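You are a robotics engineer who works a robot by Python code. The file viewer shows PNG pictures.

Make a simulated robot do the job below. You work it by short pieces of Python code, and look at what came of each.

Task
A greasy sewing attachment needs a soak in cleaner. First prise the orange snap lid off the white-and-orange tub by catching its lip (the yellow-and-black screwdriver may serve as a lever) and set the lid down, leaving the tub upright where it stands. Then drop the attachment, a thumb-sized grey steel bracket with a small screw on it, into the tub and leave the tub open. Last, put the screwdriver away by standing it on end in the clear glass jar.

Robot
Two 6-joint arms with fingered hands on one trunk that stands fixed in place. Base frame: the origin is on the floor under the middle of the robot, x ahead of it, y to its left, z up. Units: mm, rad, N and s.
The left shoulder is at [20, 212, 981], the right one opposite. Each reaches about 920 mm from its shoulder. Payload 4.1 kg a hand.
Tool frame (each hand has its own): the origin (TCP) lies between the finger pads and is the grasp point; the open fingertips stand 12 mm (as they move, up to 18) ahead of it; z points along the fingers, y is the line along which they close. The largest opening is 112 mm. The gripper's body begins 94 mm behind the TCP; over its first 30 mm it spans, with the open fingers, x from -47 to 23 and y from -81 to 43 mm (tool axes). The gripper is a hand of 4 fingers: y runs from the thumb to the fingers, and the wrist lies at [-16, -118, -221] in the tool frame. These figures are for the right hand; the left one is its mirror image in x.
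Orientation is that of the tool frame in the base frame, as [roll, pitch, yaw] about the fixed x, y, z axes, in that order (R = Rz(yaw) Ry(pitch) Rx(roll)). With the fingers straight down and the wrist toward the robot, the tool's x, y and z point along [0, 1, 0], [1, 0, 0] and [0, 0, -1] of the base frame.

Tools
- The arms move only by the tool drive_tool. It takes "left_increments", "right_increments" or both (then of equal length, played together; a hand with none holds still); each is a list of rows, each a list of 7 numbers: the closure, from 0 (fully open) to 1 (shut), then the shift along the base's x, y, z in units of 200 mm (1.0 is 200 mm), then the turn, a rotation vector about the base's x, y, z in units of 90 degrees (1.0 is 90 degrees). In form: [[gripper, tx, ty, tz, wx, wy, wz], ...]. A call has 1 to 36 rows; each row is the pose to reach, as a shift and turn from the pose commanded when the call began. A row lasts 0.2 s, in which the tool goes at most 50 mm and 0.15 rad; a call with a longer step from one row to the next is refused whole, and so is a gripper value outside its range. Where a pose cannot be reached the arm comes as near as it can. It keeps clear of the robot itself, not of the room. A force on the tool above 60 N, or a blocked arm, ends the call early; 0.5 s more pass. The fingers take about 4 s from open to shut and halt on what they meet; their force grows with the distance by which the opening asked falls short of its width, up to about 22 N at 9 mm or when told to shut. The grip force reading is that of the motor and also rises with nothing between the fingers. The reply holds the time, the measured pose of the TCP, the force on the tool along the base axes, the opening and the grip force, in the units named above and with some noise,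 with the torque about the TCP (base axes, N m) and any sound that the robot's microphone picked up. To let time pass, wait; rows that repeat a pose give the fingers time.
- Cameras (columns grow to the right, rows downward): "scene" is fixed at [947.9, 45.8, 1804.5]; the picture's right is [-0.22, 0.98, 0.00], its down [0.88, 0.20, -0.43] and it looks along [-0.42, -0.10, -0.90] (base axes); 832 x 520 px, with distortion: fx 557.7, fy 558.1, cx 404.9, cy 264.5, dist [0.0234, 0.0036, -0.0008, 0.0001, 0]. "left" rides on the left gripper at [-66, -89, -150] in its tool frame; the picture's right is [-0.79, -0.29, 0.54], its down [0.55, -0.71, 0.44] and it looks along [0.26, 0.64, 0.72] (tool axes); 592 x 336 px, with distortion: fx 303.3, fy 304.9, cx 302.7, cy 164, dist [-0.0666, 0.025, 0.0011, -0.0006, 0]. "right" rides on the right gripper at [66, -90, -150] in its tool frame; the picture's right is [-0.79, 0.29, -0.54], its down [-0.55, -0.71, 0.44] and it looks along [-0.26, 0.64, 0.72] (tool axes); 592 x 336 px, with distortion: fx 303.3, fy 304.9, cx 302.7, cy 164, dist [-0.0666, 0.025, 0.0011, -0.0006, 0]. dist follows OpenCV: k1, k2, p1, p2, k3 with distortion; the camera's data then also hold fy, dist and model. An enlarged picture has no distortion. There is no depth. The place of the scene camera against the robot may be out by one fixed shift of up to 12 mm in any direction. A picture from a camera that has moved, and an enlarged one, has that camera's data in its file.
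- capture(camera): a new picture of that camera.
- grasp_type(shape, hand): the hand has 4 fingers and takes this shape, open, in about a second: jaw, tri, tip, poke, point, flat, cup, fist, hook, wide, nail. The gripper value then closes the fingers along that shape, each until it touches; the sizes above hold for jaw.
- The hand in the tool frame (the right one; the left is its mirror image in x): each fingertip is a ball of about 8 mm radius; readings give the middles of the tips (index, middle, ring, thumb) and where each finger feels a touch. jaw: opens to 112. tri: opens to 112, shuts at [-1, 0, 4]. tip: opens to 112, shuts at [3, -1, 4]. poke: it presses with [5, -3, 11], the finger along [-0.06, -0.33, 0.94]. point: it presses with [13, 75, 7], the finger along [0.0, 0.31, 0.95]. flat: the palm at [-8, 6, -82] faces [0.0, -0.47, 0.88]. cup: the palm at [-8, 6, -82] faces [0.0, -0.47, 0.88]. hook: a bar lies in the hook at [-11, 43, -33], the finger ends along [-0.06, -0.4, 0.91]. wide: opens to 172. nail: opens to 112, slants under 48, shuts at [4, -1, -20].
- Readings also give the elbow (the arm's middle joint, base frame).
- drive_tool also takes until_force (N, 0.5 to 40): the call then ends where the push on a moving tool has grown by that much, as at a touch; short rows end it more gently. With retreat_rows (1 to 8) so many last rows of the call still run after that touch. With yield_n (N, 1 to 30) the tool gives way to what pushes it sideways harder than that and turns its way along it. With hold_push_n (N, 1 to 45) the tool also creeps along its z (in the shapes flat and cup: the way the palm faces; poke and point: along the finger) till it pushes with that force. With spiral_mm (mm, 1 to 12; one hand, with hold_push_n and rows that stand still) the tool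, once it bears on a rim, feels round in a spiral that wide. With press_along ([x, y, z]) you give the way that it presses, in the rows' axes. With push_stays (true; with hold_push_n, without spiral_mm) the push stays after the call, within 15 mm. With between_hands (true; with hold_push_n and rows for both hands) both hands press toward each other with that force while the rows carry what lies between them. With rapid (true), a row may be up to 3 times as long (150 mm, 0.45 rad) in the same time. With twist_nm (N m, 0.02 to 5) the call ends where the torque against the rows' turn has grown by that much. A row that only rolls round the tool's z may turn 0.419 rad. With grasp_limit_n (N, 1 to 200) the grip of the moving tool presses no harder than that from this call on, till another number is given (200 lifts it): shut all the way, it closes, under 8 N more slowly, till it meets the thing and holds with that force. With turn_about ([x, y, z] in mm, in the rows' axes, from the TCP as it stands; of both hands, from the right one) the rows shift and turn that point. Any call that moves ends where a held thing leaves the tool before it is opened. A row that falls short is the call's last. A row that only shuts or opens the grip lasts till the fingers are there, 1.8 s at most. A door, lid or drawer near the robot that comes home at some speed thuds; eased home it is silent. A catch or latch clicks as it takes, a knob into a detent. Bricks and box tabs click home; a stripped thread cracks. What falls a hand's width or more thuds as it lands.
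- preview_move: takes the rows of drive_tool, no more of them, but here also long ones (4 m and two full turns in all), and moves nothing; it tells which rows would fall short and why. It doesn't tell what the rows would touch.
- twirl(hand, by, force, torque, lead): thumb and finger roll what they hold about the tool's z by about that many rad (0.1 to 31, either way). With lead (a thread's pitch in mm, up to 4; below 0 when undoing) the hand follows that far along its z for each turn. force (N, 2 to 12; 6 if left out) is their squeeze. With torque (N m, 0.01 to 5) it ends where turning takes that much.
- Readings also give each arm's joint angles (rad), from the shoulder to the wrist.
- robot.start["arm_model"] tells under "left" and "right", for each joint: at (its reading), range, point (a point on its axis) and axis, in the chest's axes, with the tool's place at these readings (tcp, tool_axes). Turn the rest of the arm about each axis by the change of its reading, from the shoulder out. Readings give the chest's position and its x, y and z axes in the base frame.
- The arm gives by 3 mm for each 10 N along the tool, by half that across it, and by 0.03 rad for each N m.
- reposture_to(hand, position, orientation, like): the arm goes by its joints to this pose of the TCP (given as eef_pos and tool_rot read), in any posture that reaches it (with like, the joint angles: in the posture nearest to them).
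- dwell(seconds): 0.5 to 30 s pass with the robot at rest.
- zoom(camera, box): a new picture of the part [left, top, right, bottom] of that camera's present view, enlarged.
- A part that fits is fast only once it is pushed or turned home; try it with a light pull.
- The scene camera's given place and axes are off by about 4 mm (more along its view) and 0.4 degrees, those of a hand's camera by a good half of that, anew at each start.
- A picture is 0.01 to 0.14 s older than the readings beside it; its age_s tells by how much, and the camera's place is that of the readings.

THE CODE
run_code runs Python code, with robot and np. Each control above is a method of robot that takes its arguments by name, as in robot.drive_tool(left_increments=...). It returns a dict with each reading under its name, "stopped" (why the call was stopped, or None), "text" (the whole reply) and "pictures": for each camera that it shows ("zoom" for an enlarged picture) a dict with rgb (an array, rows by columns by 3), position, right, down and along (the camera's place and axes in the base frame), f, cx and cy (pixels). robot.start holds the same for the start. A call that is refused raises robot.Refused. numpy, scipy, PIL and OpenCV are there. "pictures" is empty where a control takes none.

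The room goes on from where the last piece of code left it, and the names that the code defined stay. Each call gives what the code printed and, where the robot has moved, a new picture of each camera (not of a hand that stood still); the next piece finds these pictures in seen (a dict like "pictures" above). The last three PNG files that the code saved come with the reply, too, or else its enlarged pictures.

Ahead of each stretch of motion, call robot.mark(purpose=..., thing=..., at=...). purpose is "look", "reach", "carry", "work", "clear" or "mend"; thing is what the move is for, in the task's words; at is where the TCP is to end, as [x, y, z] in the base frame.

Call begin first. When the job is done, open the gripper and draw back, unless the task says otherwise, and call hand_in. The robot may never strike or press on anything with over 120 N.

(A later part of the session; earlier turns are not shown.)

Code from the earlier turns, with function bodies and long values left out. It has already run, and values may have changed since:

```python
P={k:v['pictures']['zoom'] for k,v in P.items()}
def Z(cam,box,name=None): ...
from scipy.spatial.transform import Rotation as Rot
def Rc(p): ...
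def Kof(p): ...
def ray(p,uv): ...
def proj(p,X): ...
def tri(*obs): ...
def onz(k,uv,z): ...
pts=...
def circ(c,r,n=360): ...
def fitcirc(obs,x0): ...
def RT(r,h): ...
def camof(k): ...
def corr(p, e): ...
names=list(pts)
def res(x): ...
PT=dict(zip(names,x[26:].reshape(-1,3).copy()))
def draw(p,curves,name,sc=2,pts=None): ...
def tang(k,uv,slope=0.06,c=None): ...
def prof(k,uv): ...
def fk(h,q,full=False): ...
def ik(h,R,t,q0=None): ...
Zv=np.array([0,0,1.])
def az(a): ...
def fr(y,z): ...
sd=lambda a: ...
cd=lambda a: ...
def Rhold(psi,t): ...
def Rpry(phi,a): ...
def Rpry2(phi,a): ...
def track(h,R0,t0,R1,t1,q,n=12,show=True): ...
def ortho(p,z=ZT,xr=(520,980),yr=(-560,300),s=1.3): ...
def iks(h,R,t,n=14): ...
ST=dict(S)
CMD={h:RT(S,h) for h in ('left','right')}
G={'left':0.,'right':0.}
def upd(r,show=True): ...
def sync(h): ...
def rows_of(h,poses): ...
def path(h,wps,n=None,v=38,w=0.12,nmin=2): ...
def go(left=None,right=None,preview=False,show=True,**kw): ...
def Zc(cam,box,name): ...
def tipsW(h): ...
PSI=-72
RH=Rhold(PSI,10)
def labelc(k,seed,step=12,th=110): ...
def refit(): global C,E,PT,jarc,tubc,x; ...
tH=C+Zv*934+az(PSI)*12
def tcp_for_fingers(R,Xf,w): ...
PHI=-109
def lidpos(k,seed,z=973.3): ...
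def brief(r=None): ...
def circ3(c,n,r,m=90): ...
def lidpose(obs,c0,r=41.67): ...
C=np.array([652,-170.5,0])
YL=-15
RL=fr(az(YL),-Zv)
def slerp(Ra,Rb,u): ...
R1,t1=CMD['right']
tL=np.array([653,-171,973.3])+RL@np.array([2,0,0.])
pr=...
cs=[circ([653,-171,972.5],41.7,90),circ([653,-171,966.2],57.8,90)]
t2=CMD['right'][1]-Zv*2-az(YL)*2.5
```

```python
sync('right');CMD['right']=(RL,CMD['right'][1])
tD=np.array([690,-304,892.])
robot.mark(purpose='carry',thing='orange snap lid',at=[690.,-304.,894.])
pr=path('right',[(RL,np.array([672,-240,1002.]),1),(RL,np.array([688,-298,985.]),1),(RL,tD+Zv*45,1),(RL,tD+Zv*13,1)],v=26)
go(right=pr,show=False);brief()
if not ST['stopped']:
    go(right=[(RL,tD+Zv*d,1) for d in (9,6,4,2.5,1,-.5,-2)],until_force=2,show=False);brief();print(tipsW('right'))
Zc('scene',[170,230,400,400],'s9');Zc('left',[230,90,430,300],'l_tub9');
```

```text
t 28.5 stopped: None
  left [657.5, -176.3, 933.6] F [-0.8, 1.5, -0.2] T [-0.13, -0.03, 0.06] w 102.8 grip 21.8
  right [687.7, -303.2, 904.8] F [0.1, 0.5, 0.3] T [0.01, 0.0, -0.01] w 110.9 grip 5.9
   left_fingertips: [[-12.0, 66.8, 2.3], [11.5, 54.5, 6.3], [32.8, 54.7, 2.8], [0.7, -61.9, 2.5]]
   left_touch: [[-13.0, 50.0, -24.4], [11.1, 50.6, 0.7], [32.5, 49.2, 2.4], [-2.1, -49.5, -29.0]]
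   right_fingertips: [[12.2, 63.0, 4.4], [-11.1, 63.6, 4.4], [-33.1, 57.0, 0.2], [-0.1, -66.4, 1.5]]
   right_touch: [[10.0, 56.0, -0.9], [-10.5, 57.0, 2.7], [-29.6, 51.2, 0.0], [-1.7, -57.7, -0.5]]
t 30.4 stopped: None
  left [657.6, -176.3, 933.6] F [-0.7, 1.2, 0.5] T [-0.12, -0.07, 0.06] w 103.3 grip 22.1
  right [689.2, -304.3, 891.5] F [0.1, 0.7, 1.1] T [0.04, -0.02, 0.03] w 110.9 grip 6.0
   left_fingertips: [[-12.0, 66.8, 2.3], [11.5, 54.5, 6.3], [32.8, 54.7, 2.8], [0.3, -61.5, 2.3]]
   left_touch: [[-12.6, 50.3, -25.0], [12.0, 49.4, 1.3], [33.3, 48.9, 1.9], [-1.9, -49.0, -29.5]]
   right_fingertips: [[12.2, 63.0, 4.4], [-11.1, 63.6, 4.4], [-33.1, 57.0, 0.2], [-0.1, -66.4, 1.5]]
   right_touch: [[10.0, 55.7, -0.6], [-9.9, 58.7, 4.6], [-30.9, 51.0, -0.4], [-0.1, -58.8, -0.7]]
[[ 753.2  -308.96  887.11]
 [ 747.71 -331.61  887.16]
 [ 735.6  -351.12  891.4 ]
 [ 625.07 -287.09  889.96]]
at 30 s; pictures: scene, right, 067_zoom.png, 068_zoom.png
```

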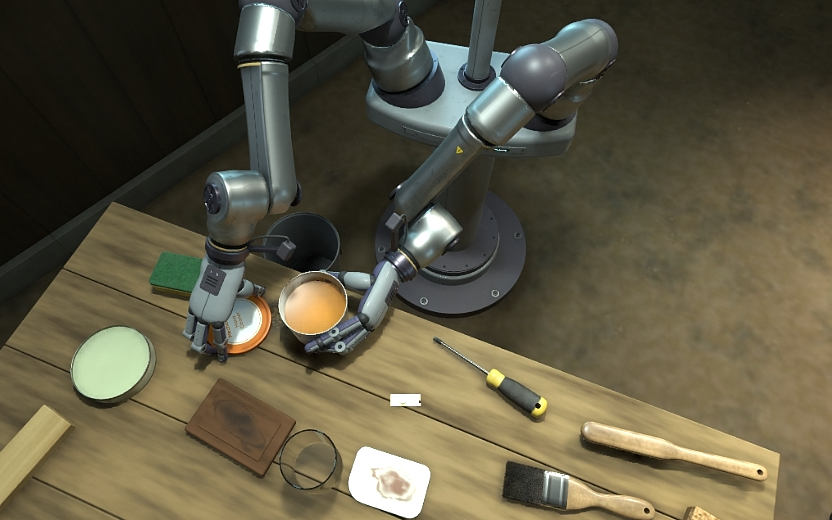

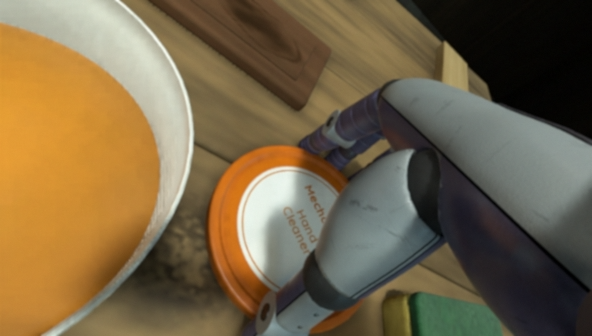

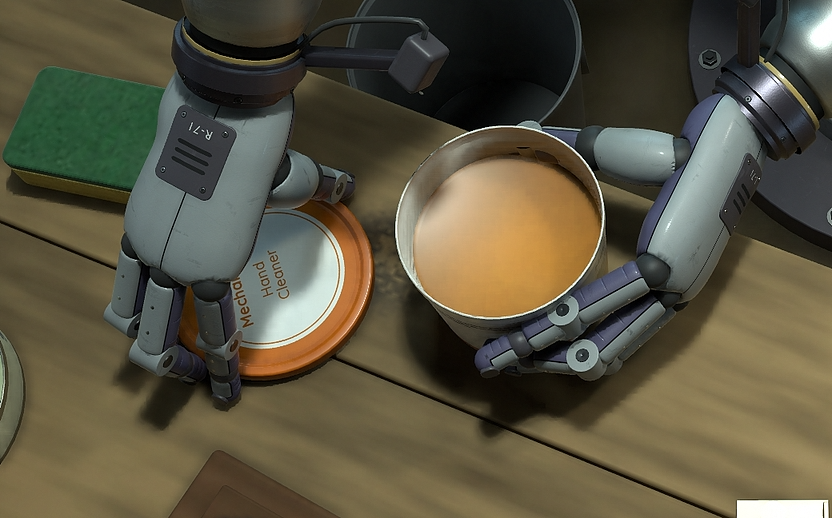

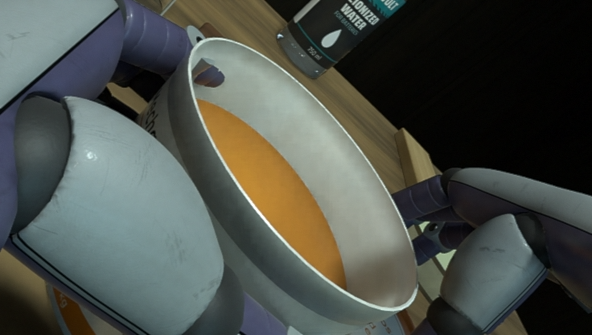

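```python
tr=CMD['right'][1].copy();tR1=np.array([705,-280,1000.])
tH1=tH-az(PSI)*105+Zv*75
robot.mark(purpose='clear',thing='orange snap lid and white-and-orange tub',at=[float(a) for a in tR1])
pl=[(RH,tH,.2)];pr=[(RL,tr,.22)];G['left']=.2;G['right']=.22
pl+=path('left',[(RH,tH-az(PSI)*45+Zv*12,.16),(RH,tH1,.2)],n=8)
pr+=path('right',[(RL,tr+Zv*40,.22),(RL,tR1,.3)],n=8)
go(pl,pr,show=False);brief()
Zc('scene',[170,230,400,400],'s10');
```

```text
t 33.5 stopped: None
  left [623.8, -77.2, 1007.7] F [-0.2, 0.2, 0.6] T [0.03, 0.0, 0.0] w 137.8 grip 0.0
  right [704.3, -281.3, 1001.5] F [-0.1, -0.3, 0.1] T [-0.05, -0.02, 0.0] w 122.8 grip 6.4
   left_fingertips: [[-12.9, 76.0, -3.8], [11.1, 75.8, -4.2], [36.2, 77.7, -7.3], [0.2, -77.9, -4.9]]
   right_fingertips: [[11.8, 68.2, 1.0], [-10.9, 68.2, 0.6], [-34.5, 68.4, -2.1], [0.1, -67.5, 0.5]]
at 33 s; pictures: scene, right, left, 071_zoom.png
```

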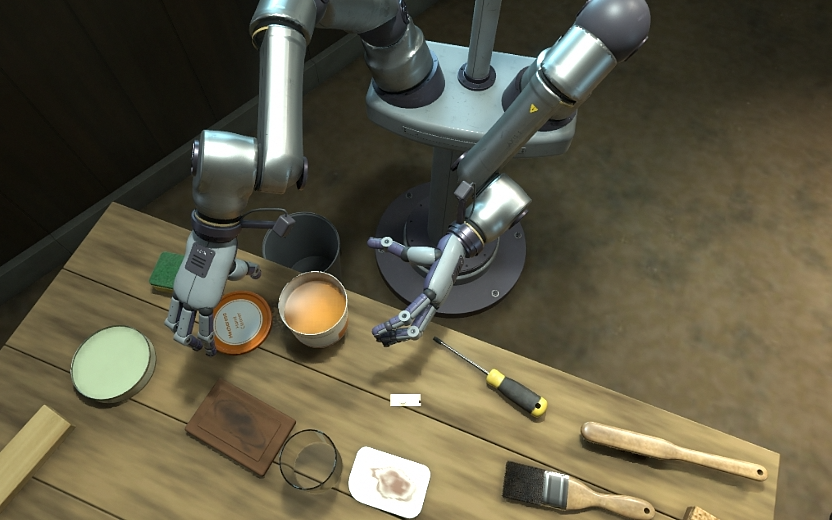

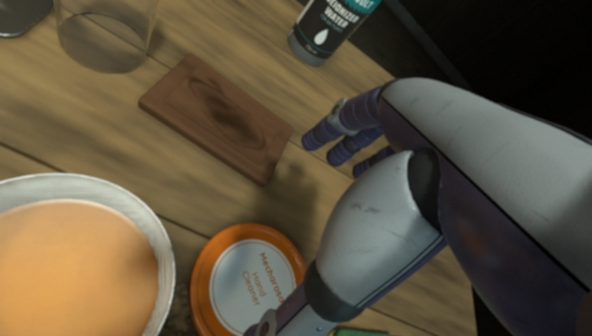

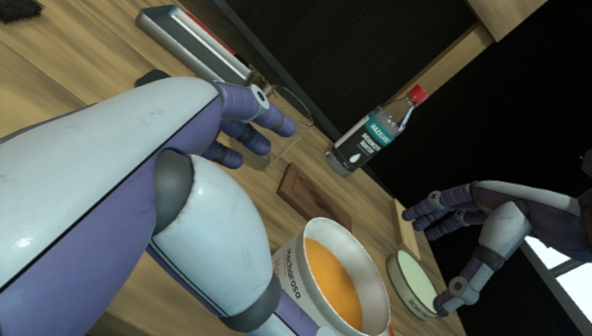

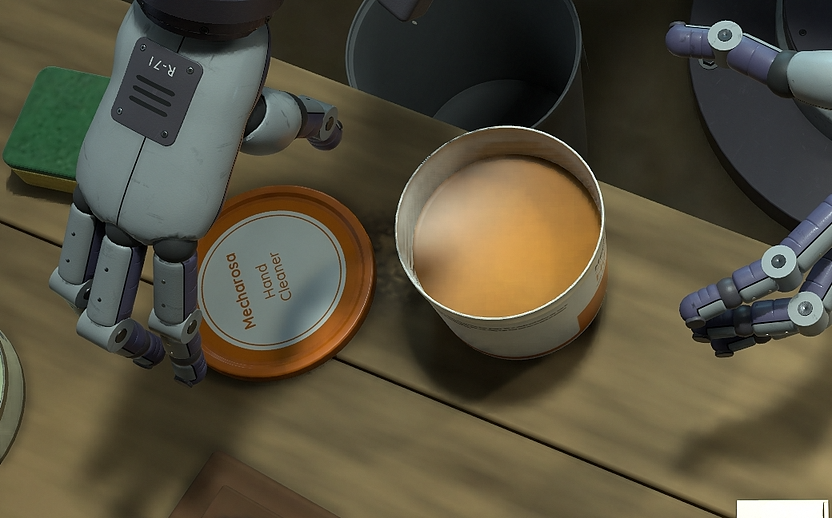

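```python
RS=fr(az(-23.7),-Zv);tS0=np.array([700,177,985.])
qS0,e=ik('left',RS,tS0,[-0.13,0.87,0,1.13,-0.21,0.58,-0.24]);q0=np.array(ST['left_joint angles'])
zs=[]
for u in np.linspace(0,1,7):
    R,t=fk('left',q0+(qS0-q0)*u);zs.append((t+R@[52,85,0])[2]);print(t,t+R@[52,85,0])
assert e<1 and min(zs)>935
robot.mark(purpose='reach',thing='yellow-and-black screwdriver',at=[float(a) for a in tS0])
upd(robot.reposture_to(hand='left',position=[float(a) for a in tS0],orientation=[float(a) for a in Rot.from_matrix(RS).as_euler('xyz')],like=[float(a) for a in qS0]),False)
CMD['left']=(RS,tS0);assert not ST['stopped']
RA=fr(az(12.8),-Zv);cA=np.mean([PT[f'att_c{i}'] for i in (1,2,3,4)],0);print(cA)
robot.mark(purpose='reach',thing='sewing attachment',at=[754.,5.,884.])
upd(robot.grasp_type(shape='nail',hand='right'),False);G['right']=0
tA0=np.array([753,5,925.])
pr=path('right',[(slerp(RL,RA,.55),np.array([722,-140,1015.]),.36),(slerp(RL,RA,.95),np.array([748,-15,985.]),.62),(RA,tA0,.72)],n=15)
go(right=pr,preview=True);
```

```text
[ 624.24  -77.53 1007.59] [702.31 -42.47 956.55]
[659.09 -61.24 989.78] [740.12 -16.81 952.49]
[686.81 -31.84 976.53] [771.19  15.9  953.48]
[705.85   9.26 968.88] [794.02  54.46 958.29]
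[714.91  59.8  967.61] [807.12  97.51 965.74]
[713.08 116.83 973.05] [809.08 143.46 974.86]
[700. 177. 985.] [798.74 190.45 985.  ]
[752.31   5.7  884.9 ]
right hand would fall short: row 10, 11, 12, 13 (row 10: the arm is stretched; short by 6.0 mm and 0.0 rad; another posture of the arm reaches the last pose)
right fingertips at the last pose, as now bent (base frame): [[810.0, 29.0, 922.0], [742.0, -10.0, 956.0], [740.0, -27.0, 964.0], [690.0, -11.0, 924.0]]
at 37 s; pictures: scene, right, left
```

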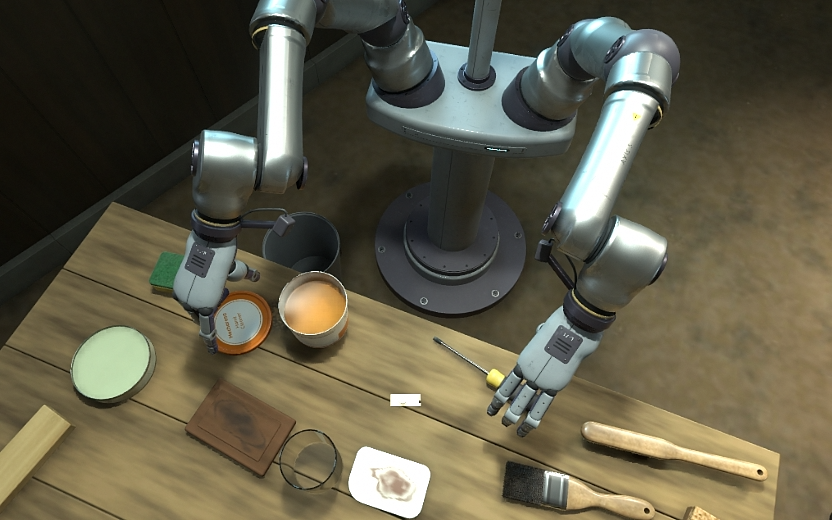

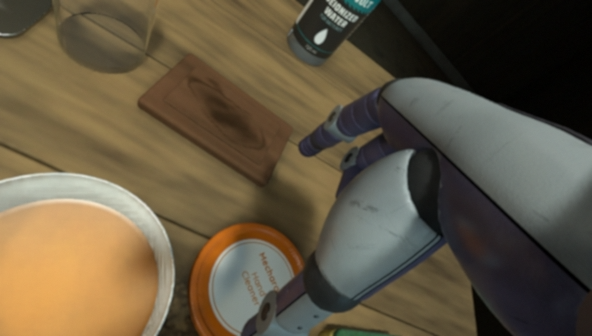

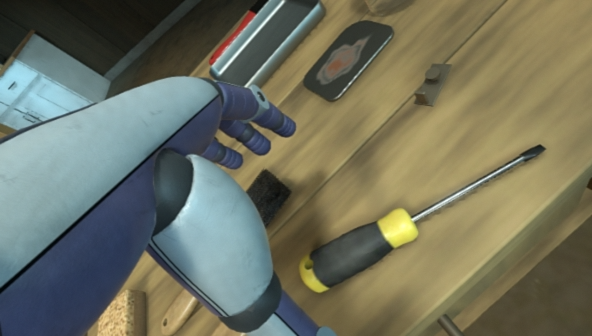

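```python
Zc('left',[395,55,470,112],'l_att11');Zc('left',[290,135,555,300],'l_sd11');Zc('left',[500,130,565,172],'l_tip11')
print(ST['right_fingertips'])
```

```text
[[12.2, 62.4, 3.9], [-11.2, -12.7, -28.4], [-26.9, -18.5, -37.2], [0.2, -63.6, 2.5]]
at 37 s; pictures: 077_zoom.png, 078_zoom.png, 079_zoom.png
```

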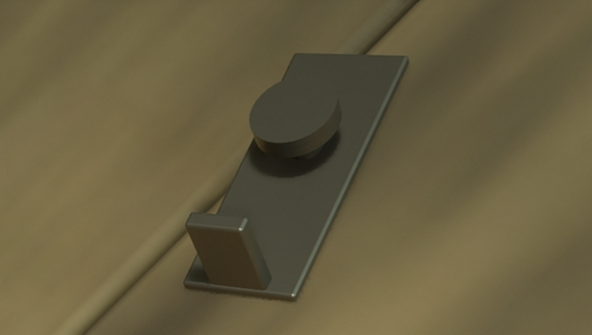

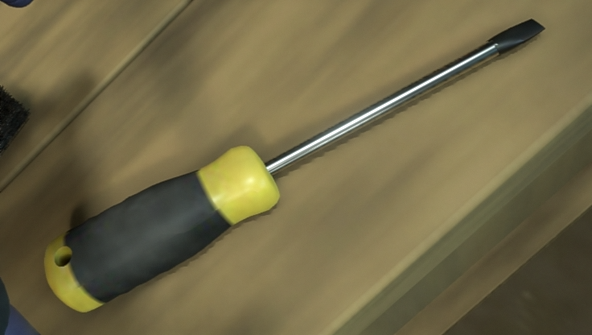

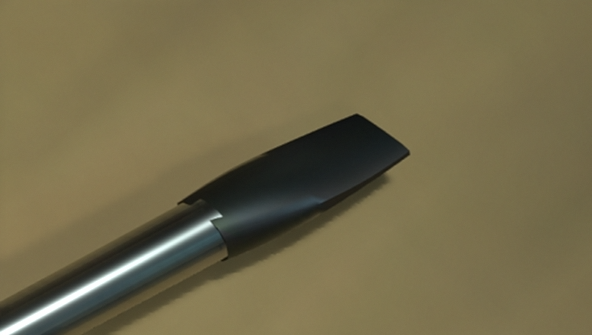

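```python
add={'att_c1':[('l_att11',(408,57)),('r_att7',(481,286)),('l_att3',(384,283))],
'att_c2':[('l_att11',(296,296)),('r_att7',(107,202)),('l_att3',(20,92))],
'att_c3':[('l_att11',(295,54)),('r_att7',(502,203)),('l_att3',(414,236))],
'att_c4':[('l_att11',(184,284))],
'att_screw':[('l_att11',(294,111)),('r_att7',(353,173)),('l_att3',(294,143))],
'att_tab':[('l_att11',(216,222)),('r_att7',(125,86))],
'tip':[('l_tip11',(384,133))],'blade0':[('l_tip11',(203,231))]}
for k,v in add.items(): pts[k]+=v
refit()
cA=np.mean([PT[f'att_c{i}'] for i in (1,2,3,4)],0);dA=PT['att_c2']-PT['att_c1']+PT['att_c4']-PT['att_c3'];print(cA,np.degrees(np.arctan2(dA[1],dA[0]))-90)
def tilt(R,deg): return R@Rot.from_rotvec([-np.radians(deg),0,0]).as_matrix()   # fingers swing forward (+y tool)
tA0=np.array([750,3,915.])
pr=path('right',[(tilt(slerp(RL,RA,.55),5),np.array([716,-145,1012.]),.36),(tilt(slerp(RL,RA,.92),4),np.array([735,-35,975.]),.6),(RA,tA0,.72)],n=15)
q=np.array(ST['right_joint angles'])
for R,t,g in pr:
    q,e=ik('right',R,t,q);w=112*(1-g);th=t+R@[0,-8-w/2,3];print(t,q,round(e,1),th,np.hypot(*(th-C)[:2]).round())
go(right=pr,preview=True);
```

```text
60.70917104704341 248
scene [ 1.9  -3.07  5.53] [-0.07  0.14  0.13]
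left [ 3.24 -1.3   0.73] [-0.55 -0.49  0.05]
right [-3.66  2.   -1.26] [ 0.1  -0.03  0.25]
label [ 653.69 -166.06  971.52   41.78] jar [ 883.08 -103.84  980.54   39.05]
att_c1 [750.43 -19.45 882.38]
att_c2 [739.53  28.4  882.66]
att_c3 [769.28 -15.2  882.33]
att_c4 [758.16  32.96 883.01]
att_screw [755.73   1.86 892.19]
att_tab [749.2   28.81 899.8 ]
tip [641.74  30.49 886.  ]
blade0 [648.01  45.75 887.87]
neck [684.54 130.67 894.34]
[754.35   6.68 882.59] 12.91643537371506
[ 705.18 -275.37 1001.16] [-0.14  0.72  0.    1.17 -0.78  0.78  0.72] 0.0 [ 643.86 -259.59  997.86] 94.0
[ 705.82 -261.53 1004.19] [-0.16  0.71  0.    1.19 -0.79  0.76  0.73] 0.0 [ 646.08 -248.   1000.04] 82.0
[ 707.2  -238.65 1007.88] [-0.19  0.71  0.    1.22 -0.81  0.72  0.74] 0.0 [ 650.29 -228.57 1002.56] 63.0
[ 709.29 -211.5  1010.5 ] [-0.22  0.71  0.    1.25 -0.83  0.69  0.74] 0.0 [ 656.04 -205.05 1004.18] 39.0
[ 711.77 -184.68 1011.67] [-0.26  0.72  0.    1.25 -0.83  0.66  0.74] 0.0 [ 662.37 -181.3  1004.82] 18.0
[ 714.53 -158.19 1011.99] [-0.29  0.74  0.    1.24 -0.82  0.65  0.71] 0.0 [ 669.1  -157.34 1005.05] 18.0
[ 717.59 -131.69 1011.3 ] [-0.32  0.78  0.    1.19 -0.79  0.66  0.67] 0.0 [ 675.74 -132.89 1004.63] 40.0
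[ 721.46 -103.9  1006.13] [-0.35  0.82  0.    1.14 -0.75  0.67  0.62] 0.0 [ 682.78 -106.9   999.82] 66.0
[725.97 -76.56 997.08] [-0.38  0.87  0.    1.08 -0.71  0.68  0.57] 0.0 [690.52 -80.97 991.18] 93.0
[730.86 -51.89 985.52] [-0.4   0.93  0.    1.01 -0.68  0.69  0.52] 0.0 [698.63 -57.16 980.04] 118.0
[735.86 -31.99 972.66] [-0.41  0.99  0.    0.94 -0.64  0.7   0.49] 0.0 [706.69 -37.54 967.62] 139.0
[741.2  -15.78 953.79] [-0.42  1.07  0.    0.84 -0.6   0.74  0.44] 0.0 [714.51 -21.38 949.45] 157.0
[746.    -4.43 933.17] [-0.42  1.15  0.    0.71 -0.55  0.8   0.38] 0.0 [721.32  -9.91 929.59] 170.0
[748.99   1.29 919.62] [-0.42  1.22  0.    0.6  -0.52  0.85  0.34] 0.0 [725.5   -4.03 916.48] 177.0
[750.   3. 915.] [-0.42  1.25  0.    0.55 -0.51  0.88  0.32] 0.0 [726.91  -2.25 912.  ] 179.0
every row is in reach
right fingertips at the last pose, as now bent (base frame): [[807.0, 27.0, 912.0], [739.0, -12.0, 946.0], [737.0, -29.0, 954.0], [687.0, -13.0, 914.0]]
at 37 s; pictures: scene
```

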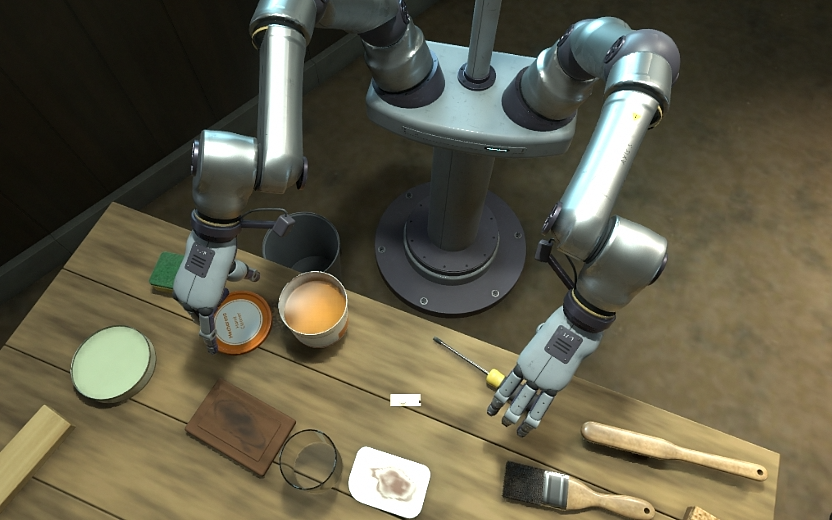

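```python
tA0=np.array([755,1,904.])
pr=path('right',[(tilt(slerp(RL,RA,.55),5),np.array([716,-145,1012.]),.4),(tilt(slerp(RL,RA,.92),4),np.array([736,-35,972.]),.64),(RA,tA0,.72)],n=16)
go(right=pr,show=False);brief();print(tipsW('right'))
Zc('right',[200,140,350,300],'r_att12');Zc('left',[370,10,520,125],'l_att12');Zc('scene',[360,340,460,430],'s12');
```

```text
t 40.7 stopped: None
  left [699.9, 176.8, 985.3] F [1.2, 0.5, -1.0] T [-0.03, -0.01, 0.01] w 137.8 grip 0.1
  right [753.8, 0.7, 903.7] F [0.2, -0.2, -0.2] T [-0.03, 0.02, -0.01] w 31.9 grip 0.2
   left_fingertips: [[-12.9, 76.0, -3.8], [11.1, 75.8, -4.2], [36.2, 77.7, -7.3], [0.4, -77.6, -5.9]]
   right_fingertips: [[8.9, 22.5, -19.8], [-10.0, -16.0, -36.1], [-27.6, -21.9, -47.2], [0.9, -24.2, -19.8]]
[[773.68  14.48 923.5 ]
 [740.28 -12.42 939.82]
 [738.4  -30.83 951.01]
 [729.93  -3.7  923.43]]
at 41 s; pictures: scene, right, 083_zoom.png, 084_zoom.png, 085_zoom.png
```

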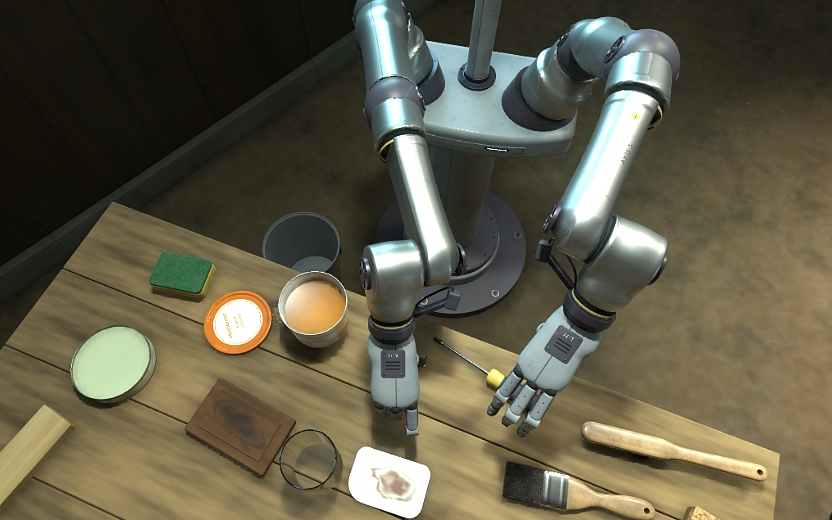

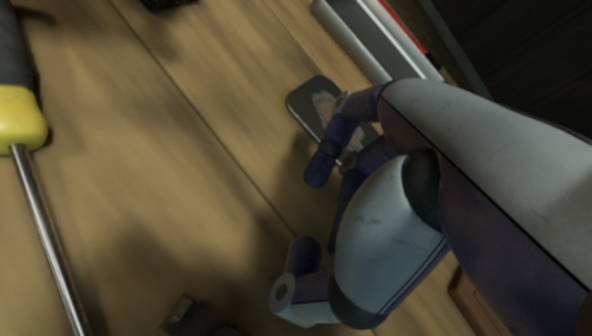

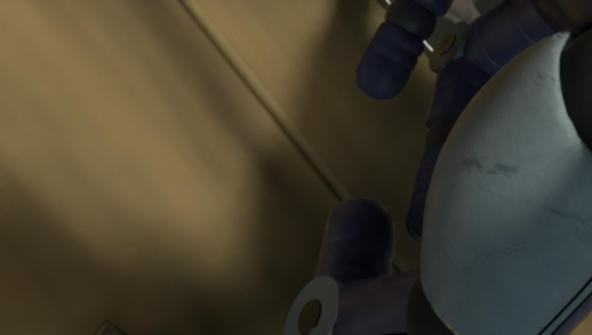

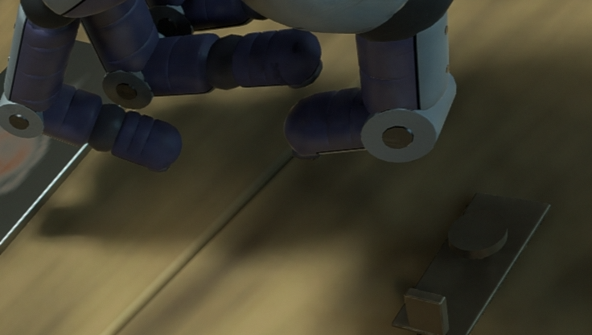

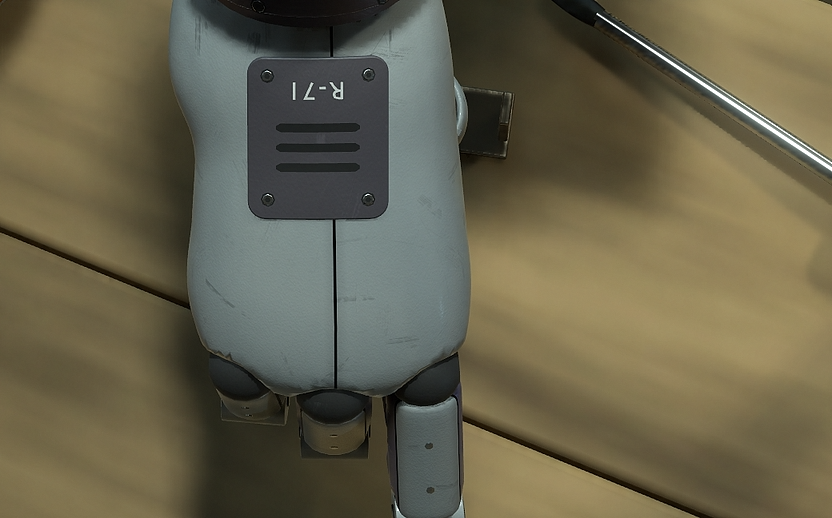

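```python
RA=fr(az(3.5),-Zv);mid=np.array([4.8,-.8,-19.8])
tA=np.array([754.8,5.5,893.5])-RA@mid
robot.mark(purpose='reach',thing='sewing attachment',at=[float(a) for a in tA-Zv*4])
go(right=path('right',[(RA,tA,.72)],n=4),show=False);brief();print(tipsW('right'))
assert not ST['stopped']
go(right=[(RA,tA,.72)]*5,hold_push_n=3,show=False);brief();print(tipsW('right'))
Zc('left',[380,30,490,120],'l_att13');Zc('right',[220,150,350,280],'r_att13');
```

```text
t 41.9 stopped: None
  left [699.9, 176.8, 985.3] F [-0.5, -0.9, 0.2] T [0.01, 0.03, -0.01] w 137.8 grip 0.1
  right [755.6, -1.7, 874.7] F [0.2, 0.1, 0.0] T [0.01, 0.02, 0.0] w 31.6 grip 0.0
   left_fingertips: [[-12.9, 76.0, -3.8], [11.1, 75.8, -4.2], [36.2, 77.7, -7.3], [0.4, -77.6, -5.9]]
   right_fingertips: [[8.8, 21.7, -20.0], [-10.3, -15.2, -35.1], [-26.8, -22.5, -45.1], [1.6, -24.7, -20.5]]
[[776.7    8.47 894.7 ]
 [741.04 -12.86 909.81]
 [734.78 -29.76 919.84]
 [730.83  -1.6  895.18]]
t 43.2 stopped: None
  left [699.8, 176.8, 985.4] F [-0.5, 0.5, -0.4] T [-0.05, 0.04, 0.01] w 137.8 grip 0.0
  right [754.4, 0.1, 869.2] F [-0.7, 0.0, 1.0] T [-0.01, -0.05, 0.04] w 31.6 grip 0.0
   left_mean force: [0.24, 0.29, 0.04]
   left_fingertips: [[-12.9, 76.0, -3.8], [11.1, 75.8, -4.2], [36.2, 77.7, -7.3], [0.4, -77.6, -5.9]]
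   right_mean force: [-0.07, -0.01, 0.12]
   right_fingertips: [[9.6, 22.6, -20.0], [-10.3, -15.2, -35.1], [-26.8, -22.5, -45.1], [1.6, -24.7, -20.5]]
   right_touch: [[12.8, 20.0, -11.3], -, -, -]
[[776.35  11.13 889.19]
 [739.84 -11.06 904.31]
 [733.58 -27.96 914.34]
 [729.63   0.2  889.68]]
at 43 s; pictures: scene, right, 089_zoom.png, 090_zoom.png
```

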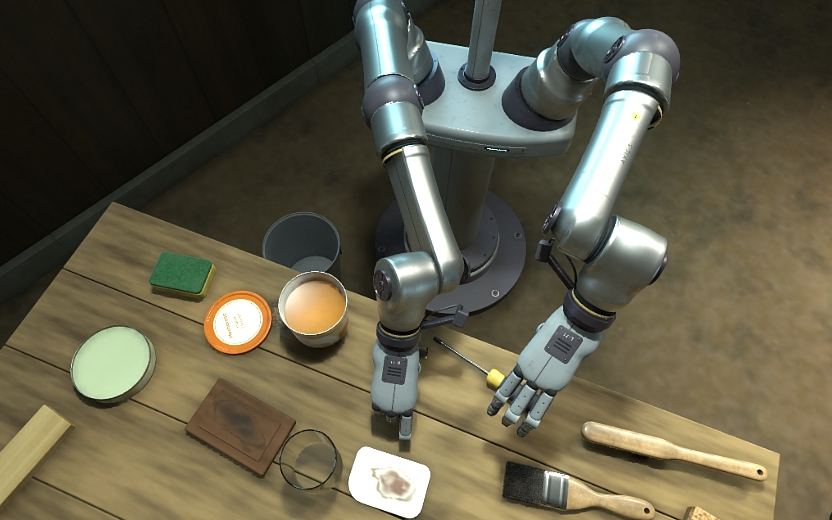

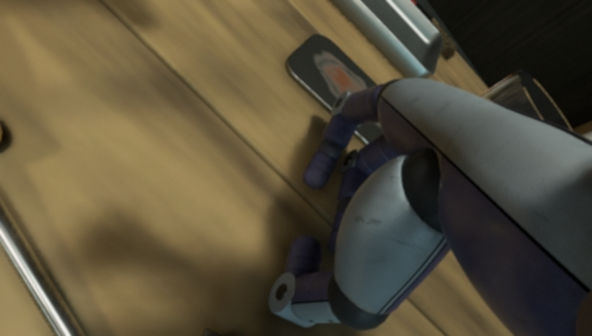

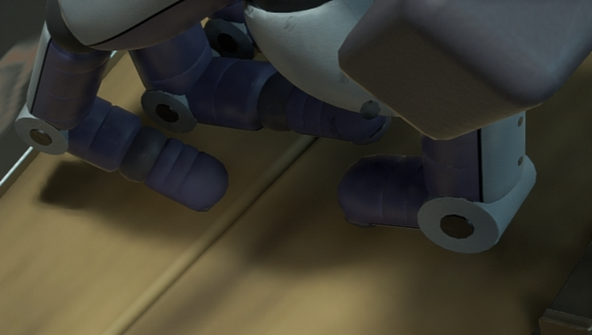

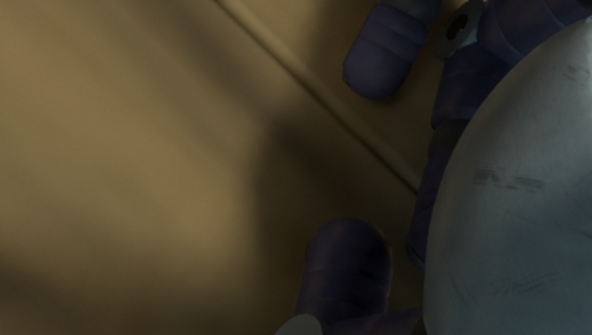

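```python
for n,uv in dict(c1=(550,207),c2=(459,334),c3=(477,194),c4=(392,324)).items(): print(n,onz('l_att12',uv,882.6))
print(onz('s12',(512,93),882.6),onz('s12',(506,157),882.6))
Zc('left',[430,55,530,135],'l_att14');robot.capture(camera='left');Zc('scene',[340,290,480,440],'s14');Zc('left',[290,0,592,300],'l14');
```

```text
c1 [676.97 -21.9  882.6 ]
c2 [675.55  23.9  882.6 ]
c3 [696.36 -20.93 882.6 ]
c4 [692.75  27.66 882.6 ]
[674.83  25.4  882.6 ] [693.9   27.56 882.6 ]
at 43 s; pictures: 092_zoom.png, 094_zoom.png, 095_zoom.png
```

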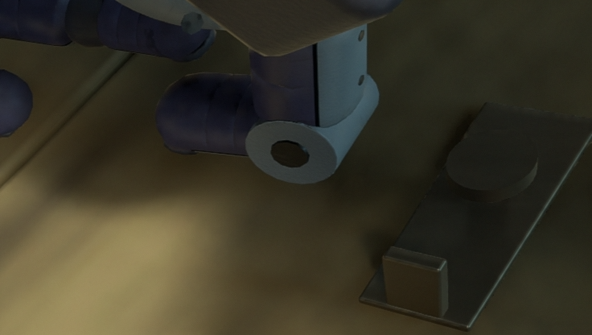

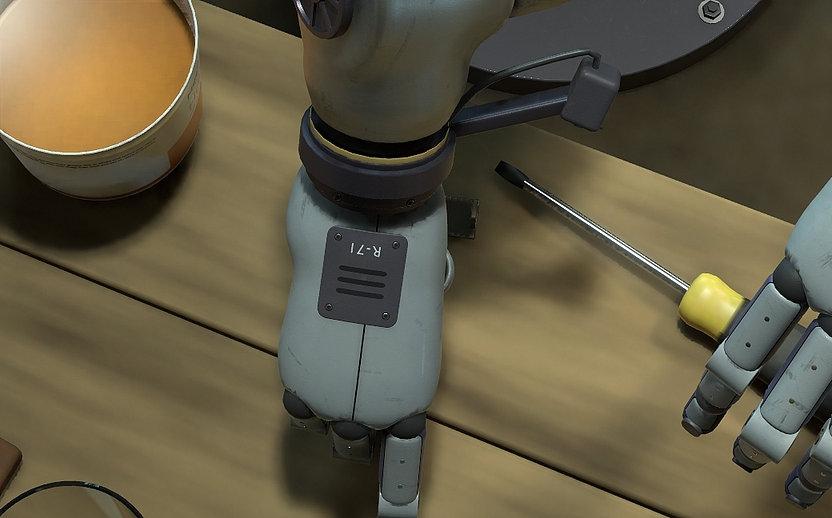

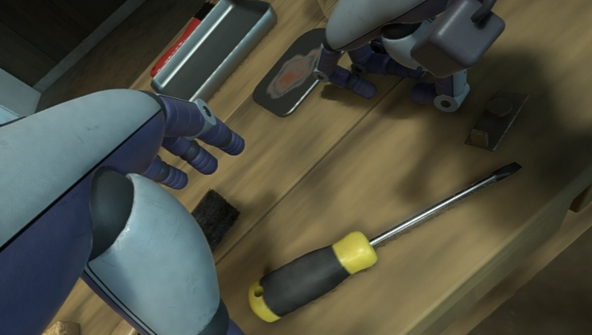

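```python
c2=onz('l_att14',(468,327),882.6);c3=onz('l_att14',(487,102),882.6);c4=onz('l_att14',(361,299),882.6);sc=onz('l_att14',(492,160),892.2)
cA=(c2+c3)/2;d=c4-c3;yaw=np.degrees(np.arctan2(d[1],d[0]))-90;print(c2,c3,c4,sc,cA,yaw,onz('s14',(498,165),886))
R0,t0=CMD['right']
RA=fr(az(yaw-9.5),-Zv);tA=np.array([cA[0]+.7,cA[1]-1,893.])-RA@mid
robot.mark(purpose='mend',thing='sewing attachment',at=[float(a) for a in tA])
go(right=path('right',[(slerp(R0,RA,.2),t0+[-8,0,24],.72),(slerp(R0,RA,.9),tA+[5,0,22],.72),(RA,tA,.72)],n=9),show=False);brief();print(tipsW('right'))
Zc('left',[410,45,530,140],'l_att15');Zc('right',[220,150,350,280],'r_att15');
```

```text
[660.59  24.94 882.6 ] [683.41 -22.38 882.6 ] [679.46  26.57 882.6 ] [672.4   -3.96 892.2 ] [672.     1.28 882.6 ] 4.614916748510083 [641.49  30.7  886.  ]
t 45.4 stopped: None
  left [699.9, 177.2, 986.1] F [0.3, 0.6, 1.1] T [-0.02, 0.01, -0.01] w 137.8 grip 0.1
  right [673.3, -5.5, 873.5] F [-0.2, 0.1, -0.3] T [-0.03, -0.01, 0.0] w 31.6 grip 0.1
   left_fingertips: [[-12.9, 76.0, -3.8], [11.1, 75.8, -4.2], [36.2, 77.7, -7.3], [0.4, -77.6, -5.9]]
   right_fingertips: [[9.0, 21.2, -18.3], [-10.3, -15.2, -35.1], [-26.8, -22.5, -45.1], [1.6, -24.7, -20.5]]
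[[695.16   1.73 891.81]
 [657.24 -14.37 908.61]
 [648.55 -30.16 918.64]
 [648.8   -1.75 893.96]]
at 45 s; pictures: scene, right, 097_zoom.png, 098_zoom.png
```

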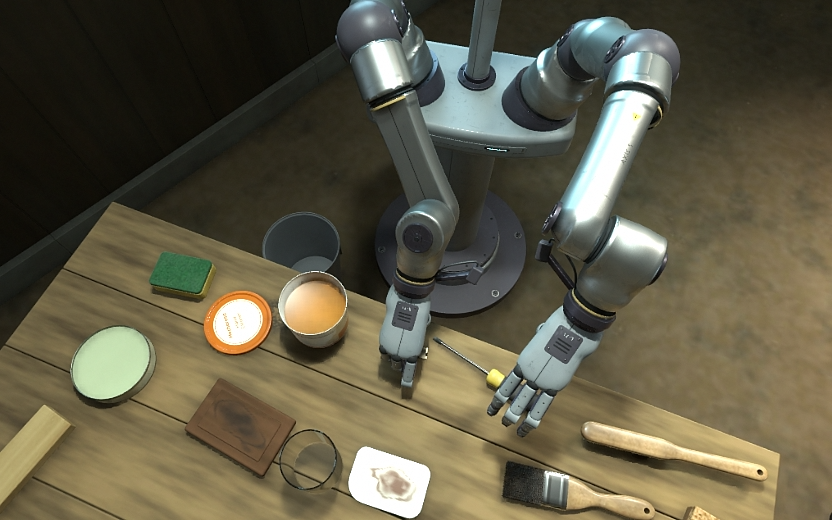

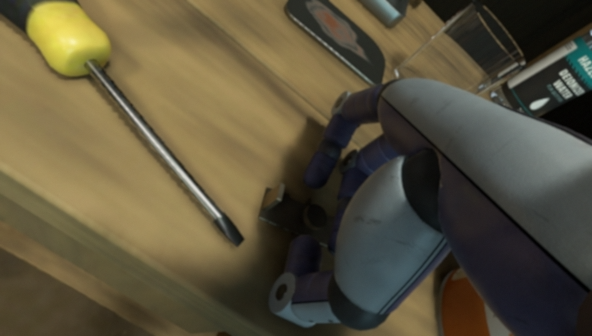

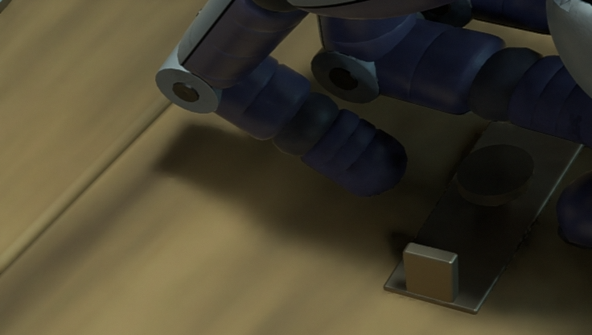

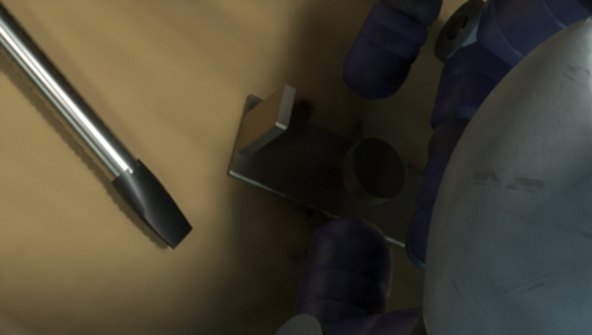

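```python
robot.mark(purpose='reach',thing='sewing attachment',at=[float(a) for a in tA-Zv*4])
go(right=[(RA,tA-Zv*2.5,.72)]*4,hold_push_n=3,show=False);brief()
R0,t0=CMD['right']
go(right=[(R0,t0,1.0)],hold_push_n=3,grasp_limit_n=5,show=False);brief()
Zc('left',[430,55,540,140],'l_att16');Zc('right',[220,150,350,280],'r_att16');
```

```text
t 46.4 stopped: None
  left [699.8, 177.3, 986.2] F [-0.4, -0.1, 0.6] T [-0.02, -0.01, 0.0] w 137.8 grip 0.1
  right [673.5, -4.9, 868.6] F [-0.9, -0.1, 3.8] T [0.05, -0.02, 0.0] w 31.7 grip 0.0
   left_mean force: [-0.02, 0.25, 0.28]
   left_fingertips: [[-12.9, 76.0, -3.8], [11.1, 75.8, -4.2], [36.2, 77.7, -7.3], [0.4, -77.6, -5.9]]
   right_mean force: [0.03, 0.23, 2.5]
   right_fingertips: [[9.1, 21.6, -19.6], [-10.3, -15.2, -35.1], [-26.8, -22.5, -45.1], [1.6, -24.7, -20.5]]
   right_touch: [[12.2, 19.0, -11.1], -, -, [-4.1, -25.5, -10.8]]
t 48.5 stopped: None
  left [699.8, 177.3, 986.2] F [0.1, -0.9, -0.6] T [-0.01, -0.02, 0.02] w 137.8 grip 0.1
  right [673.4, -6.1, 870.2] F [-0.6, 0.3, 4.8] T [-0.03, -0.05, -0.02] w 9.8 grip 5.1
   left_fingertips: [[-12.9, 76.0, -3.8], [11.1, 75.8, -4.2], [36.2, 77.7, -7.3], [0.4, -77.6, -5.9]]
   right_fingertips: [[8.1, 11.4, -18.9], [-11.1, -19.9, -50.1], [-27.0, -23.9, -60.4], [0.9, -14.8, -21.1]]
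   right_touch: [[3.3, 8.3, -12.0], -, -, [0.0, -8.2, -19.0]]
at 49 s; pictures: scene, right, 102_zoom.png, 103_zoom.png
```

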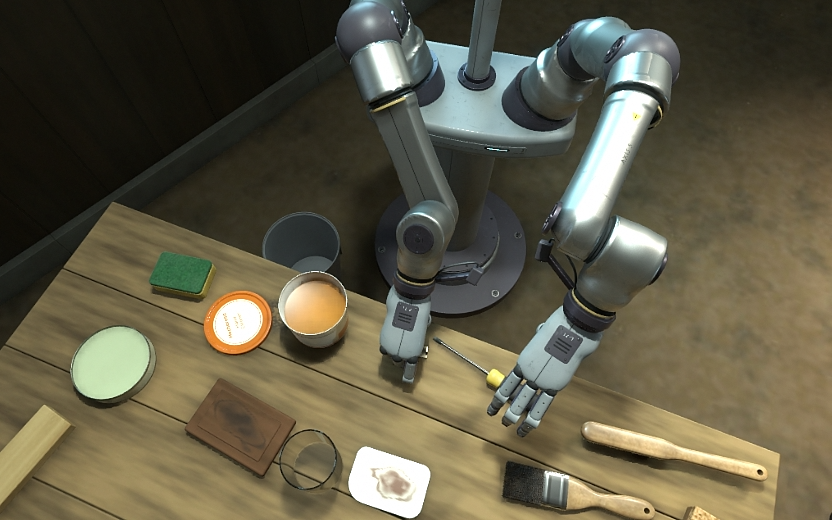

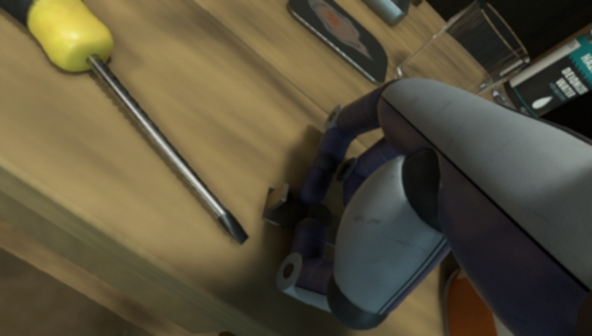

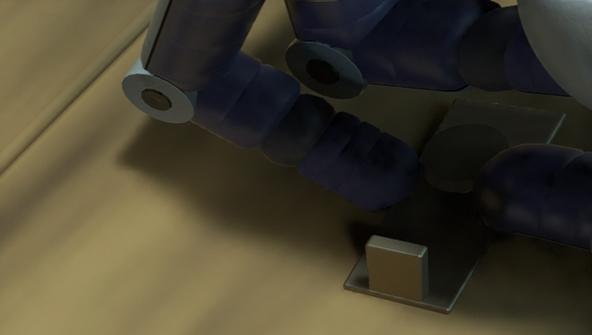

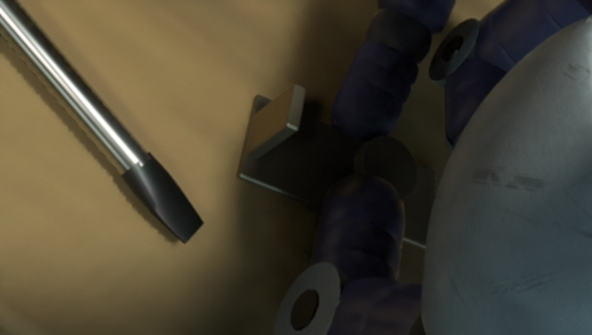

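```python
R0,t0=CMD['right']
robot.mark(purpose='carry',thing='sewing attachment',at=[654.,-172.,950.])
go(right=[(R0,t0+Zv*d,1.0) for d in (6,14,22,30)],show=False);brief()
Zc('left',[430,25,550,125],'l_att17');Zc('right',[220,150,350,280],'r_att17');Zc('scene',[255,255,375,365],'s17');
```

```text
t 49.5 stopped: stopped in row 4 (right hand): the held thing left the tool; the commanded pose is now the measured one
  left [699.9, 177.2, 986.1] F [-0.1, -0.6, 0.7] T [0.05, -0.03, 0.0] w 137.8 grip 0.0
  right [672.7, -7.3, 891.6] F [0.8, -0.5, 0.7] T [0.03, -0.01, -0.02] w 1.1 grip 0.2
   left_fingertips: [[-12.9, 76.0, -3.8], [11.1, 75.8, -4.2], [36.2, 77.7, -7.3], [0.4, -77.6, -5.9]]
   right_fingertips: [[7.2, 5.5, -20.5], [-11.3, -16.5, -36.0], [-27.2, -21.5, -46.1], [1.2, -9.7, -20.6]]
   stopped in row 4 (right hand): the held thing left the tool; the commanded pose is now the measured one
at 49 s; pictures: scene, right, 106_zoom.png, 107_zoom.png, 108_zoom.png
```

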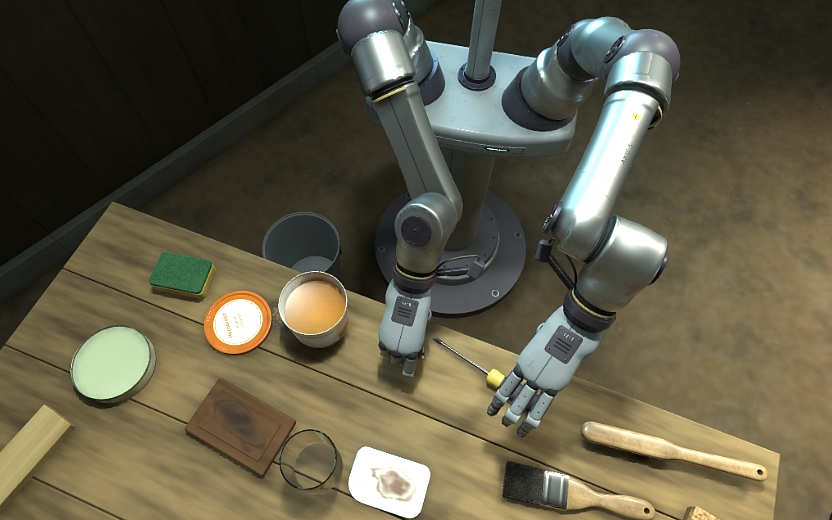

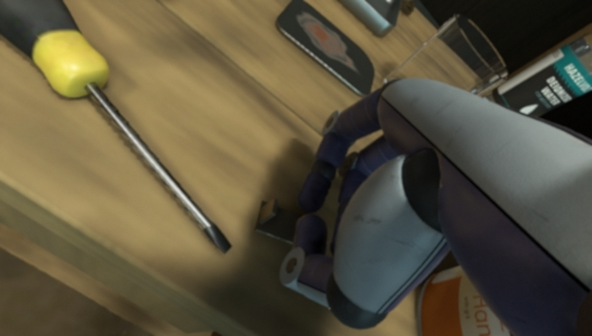

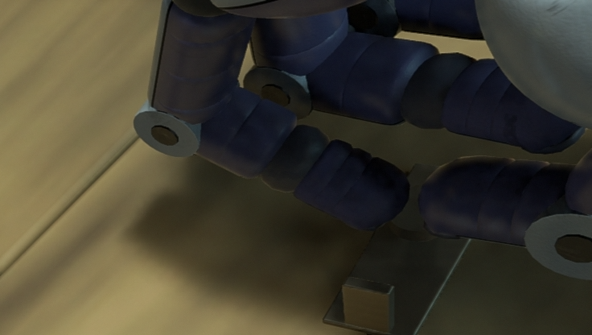

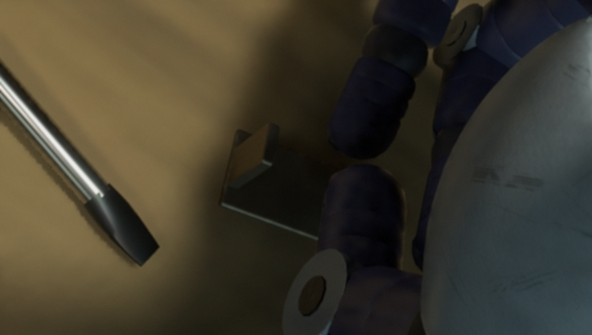

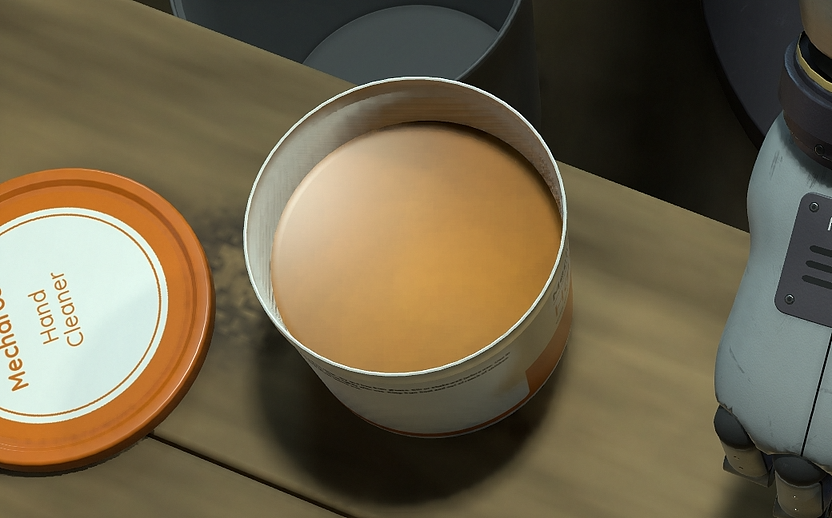

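```python
def bright(k,name,g=2.2,sc=2,curves=()):
    p=dict(P[k]);p['rgb']=(255*(p['rgb']/255.)**(1/g)).astype(np.uint8);draw(p,curves,name,sc)
# earlier pinch, as a check of the right camera against the touches
print('head then (right cam)',onz('r_att16',(386,166),892.2),'left cam',onz('l_att16',(467,153),892.2))
print('by touch',t0+R0@np.array([-1,-1.5,-22]))
print('c2,c4 then',onz('r_att16',(239,175),882.6),onz('r_att16',(254,95),882.6),onz('l_att16',(447,310),882.6),onz('l_att16',(345,285),882.6))
c2=onz('r_att17',(221,203),882.6);c4=onz('r_att17',(237,130),882.6);e=onz('r_att17',(316,237),882.6);print('now',c2,c4,e,onz('l_att17',(324,320),882.6),onz('l_att17',(417,333),882.6),onz('l_att17',(469,240),882.6))
Zc('left',[455,60,535,130],'l_att18');Zc('right',[245,180,335,265],'r_att18')
bright('l_att18','a.png',curves=[tipsW('right')]);bright('r_att18','b.png',curves=[tipsW('right')]);bright('r_att16','c.png')
```

```text
head then (right cam) [668.02   0.26 892.2 ] left cam [671.03  -3.92 892.2 ]
by touch [671.74  -6.94 892.2 ]
c2,c4 then [655.82  27.19 882.6 ] [674.16  29.8  882.6 ] [658.92  24.66 882.6 ] [677.66  26.65 882.6 ]
now [660.19  19.78 882.6 ] [678.76  22.01 882.6 ] [662.97  -5.29 882.6 ] [679.87  20.86 882.6 ] [660.75  16.65 882.6 ] [664.18 -10.41 882.6 ]
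at 49 s; pictures: a.png, b.png, c.png
```

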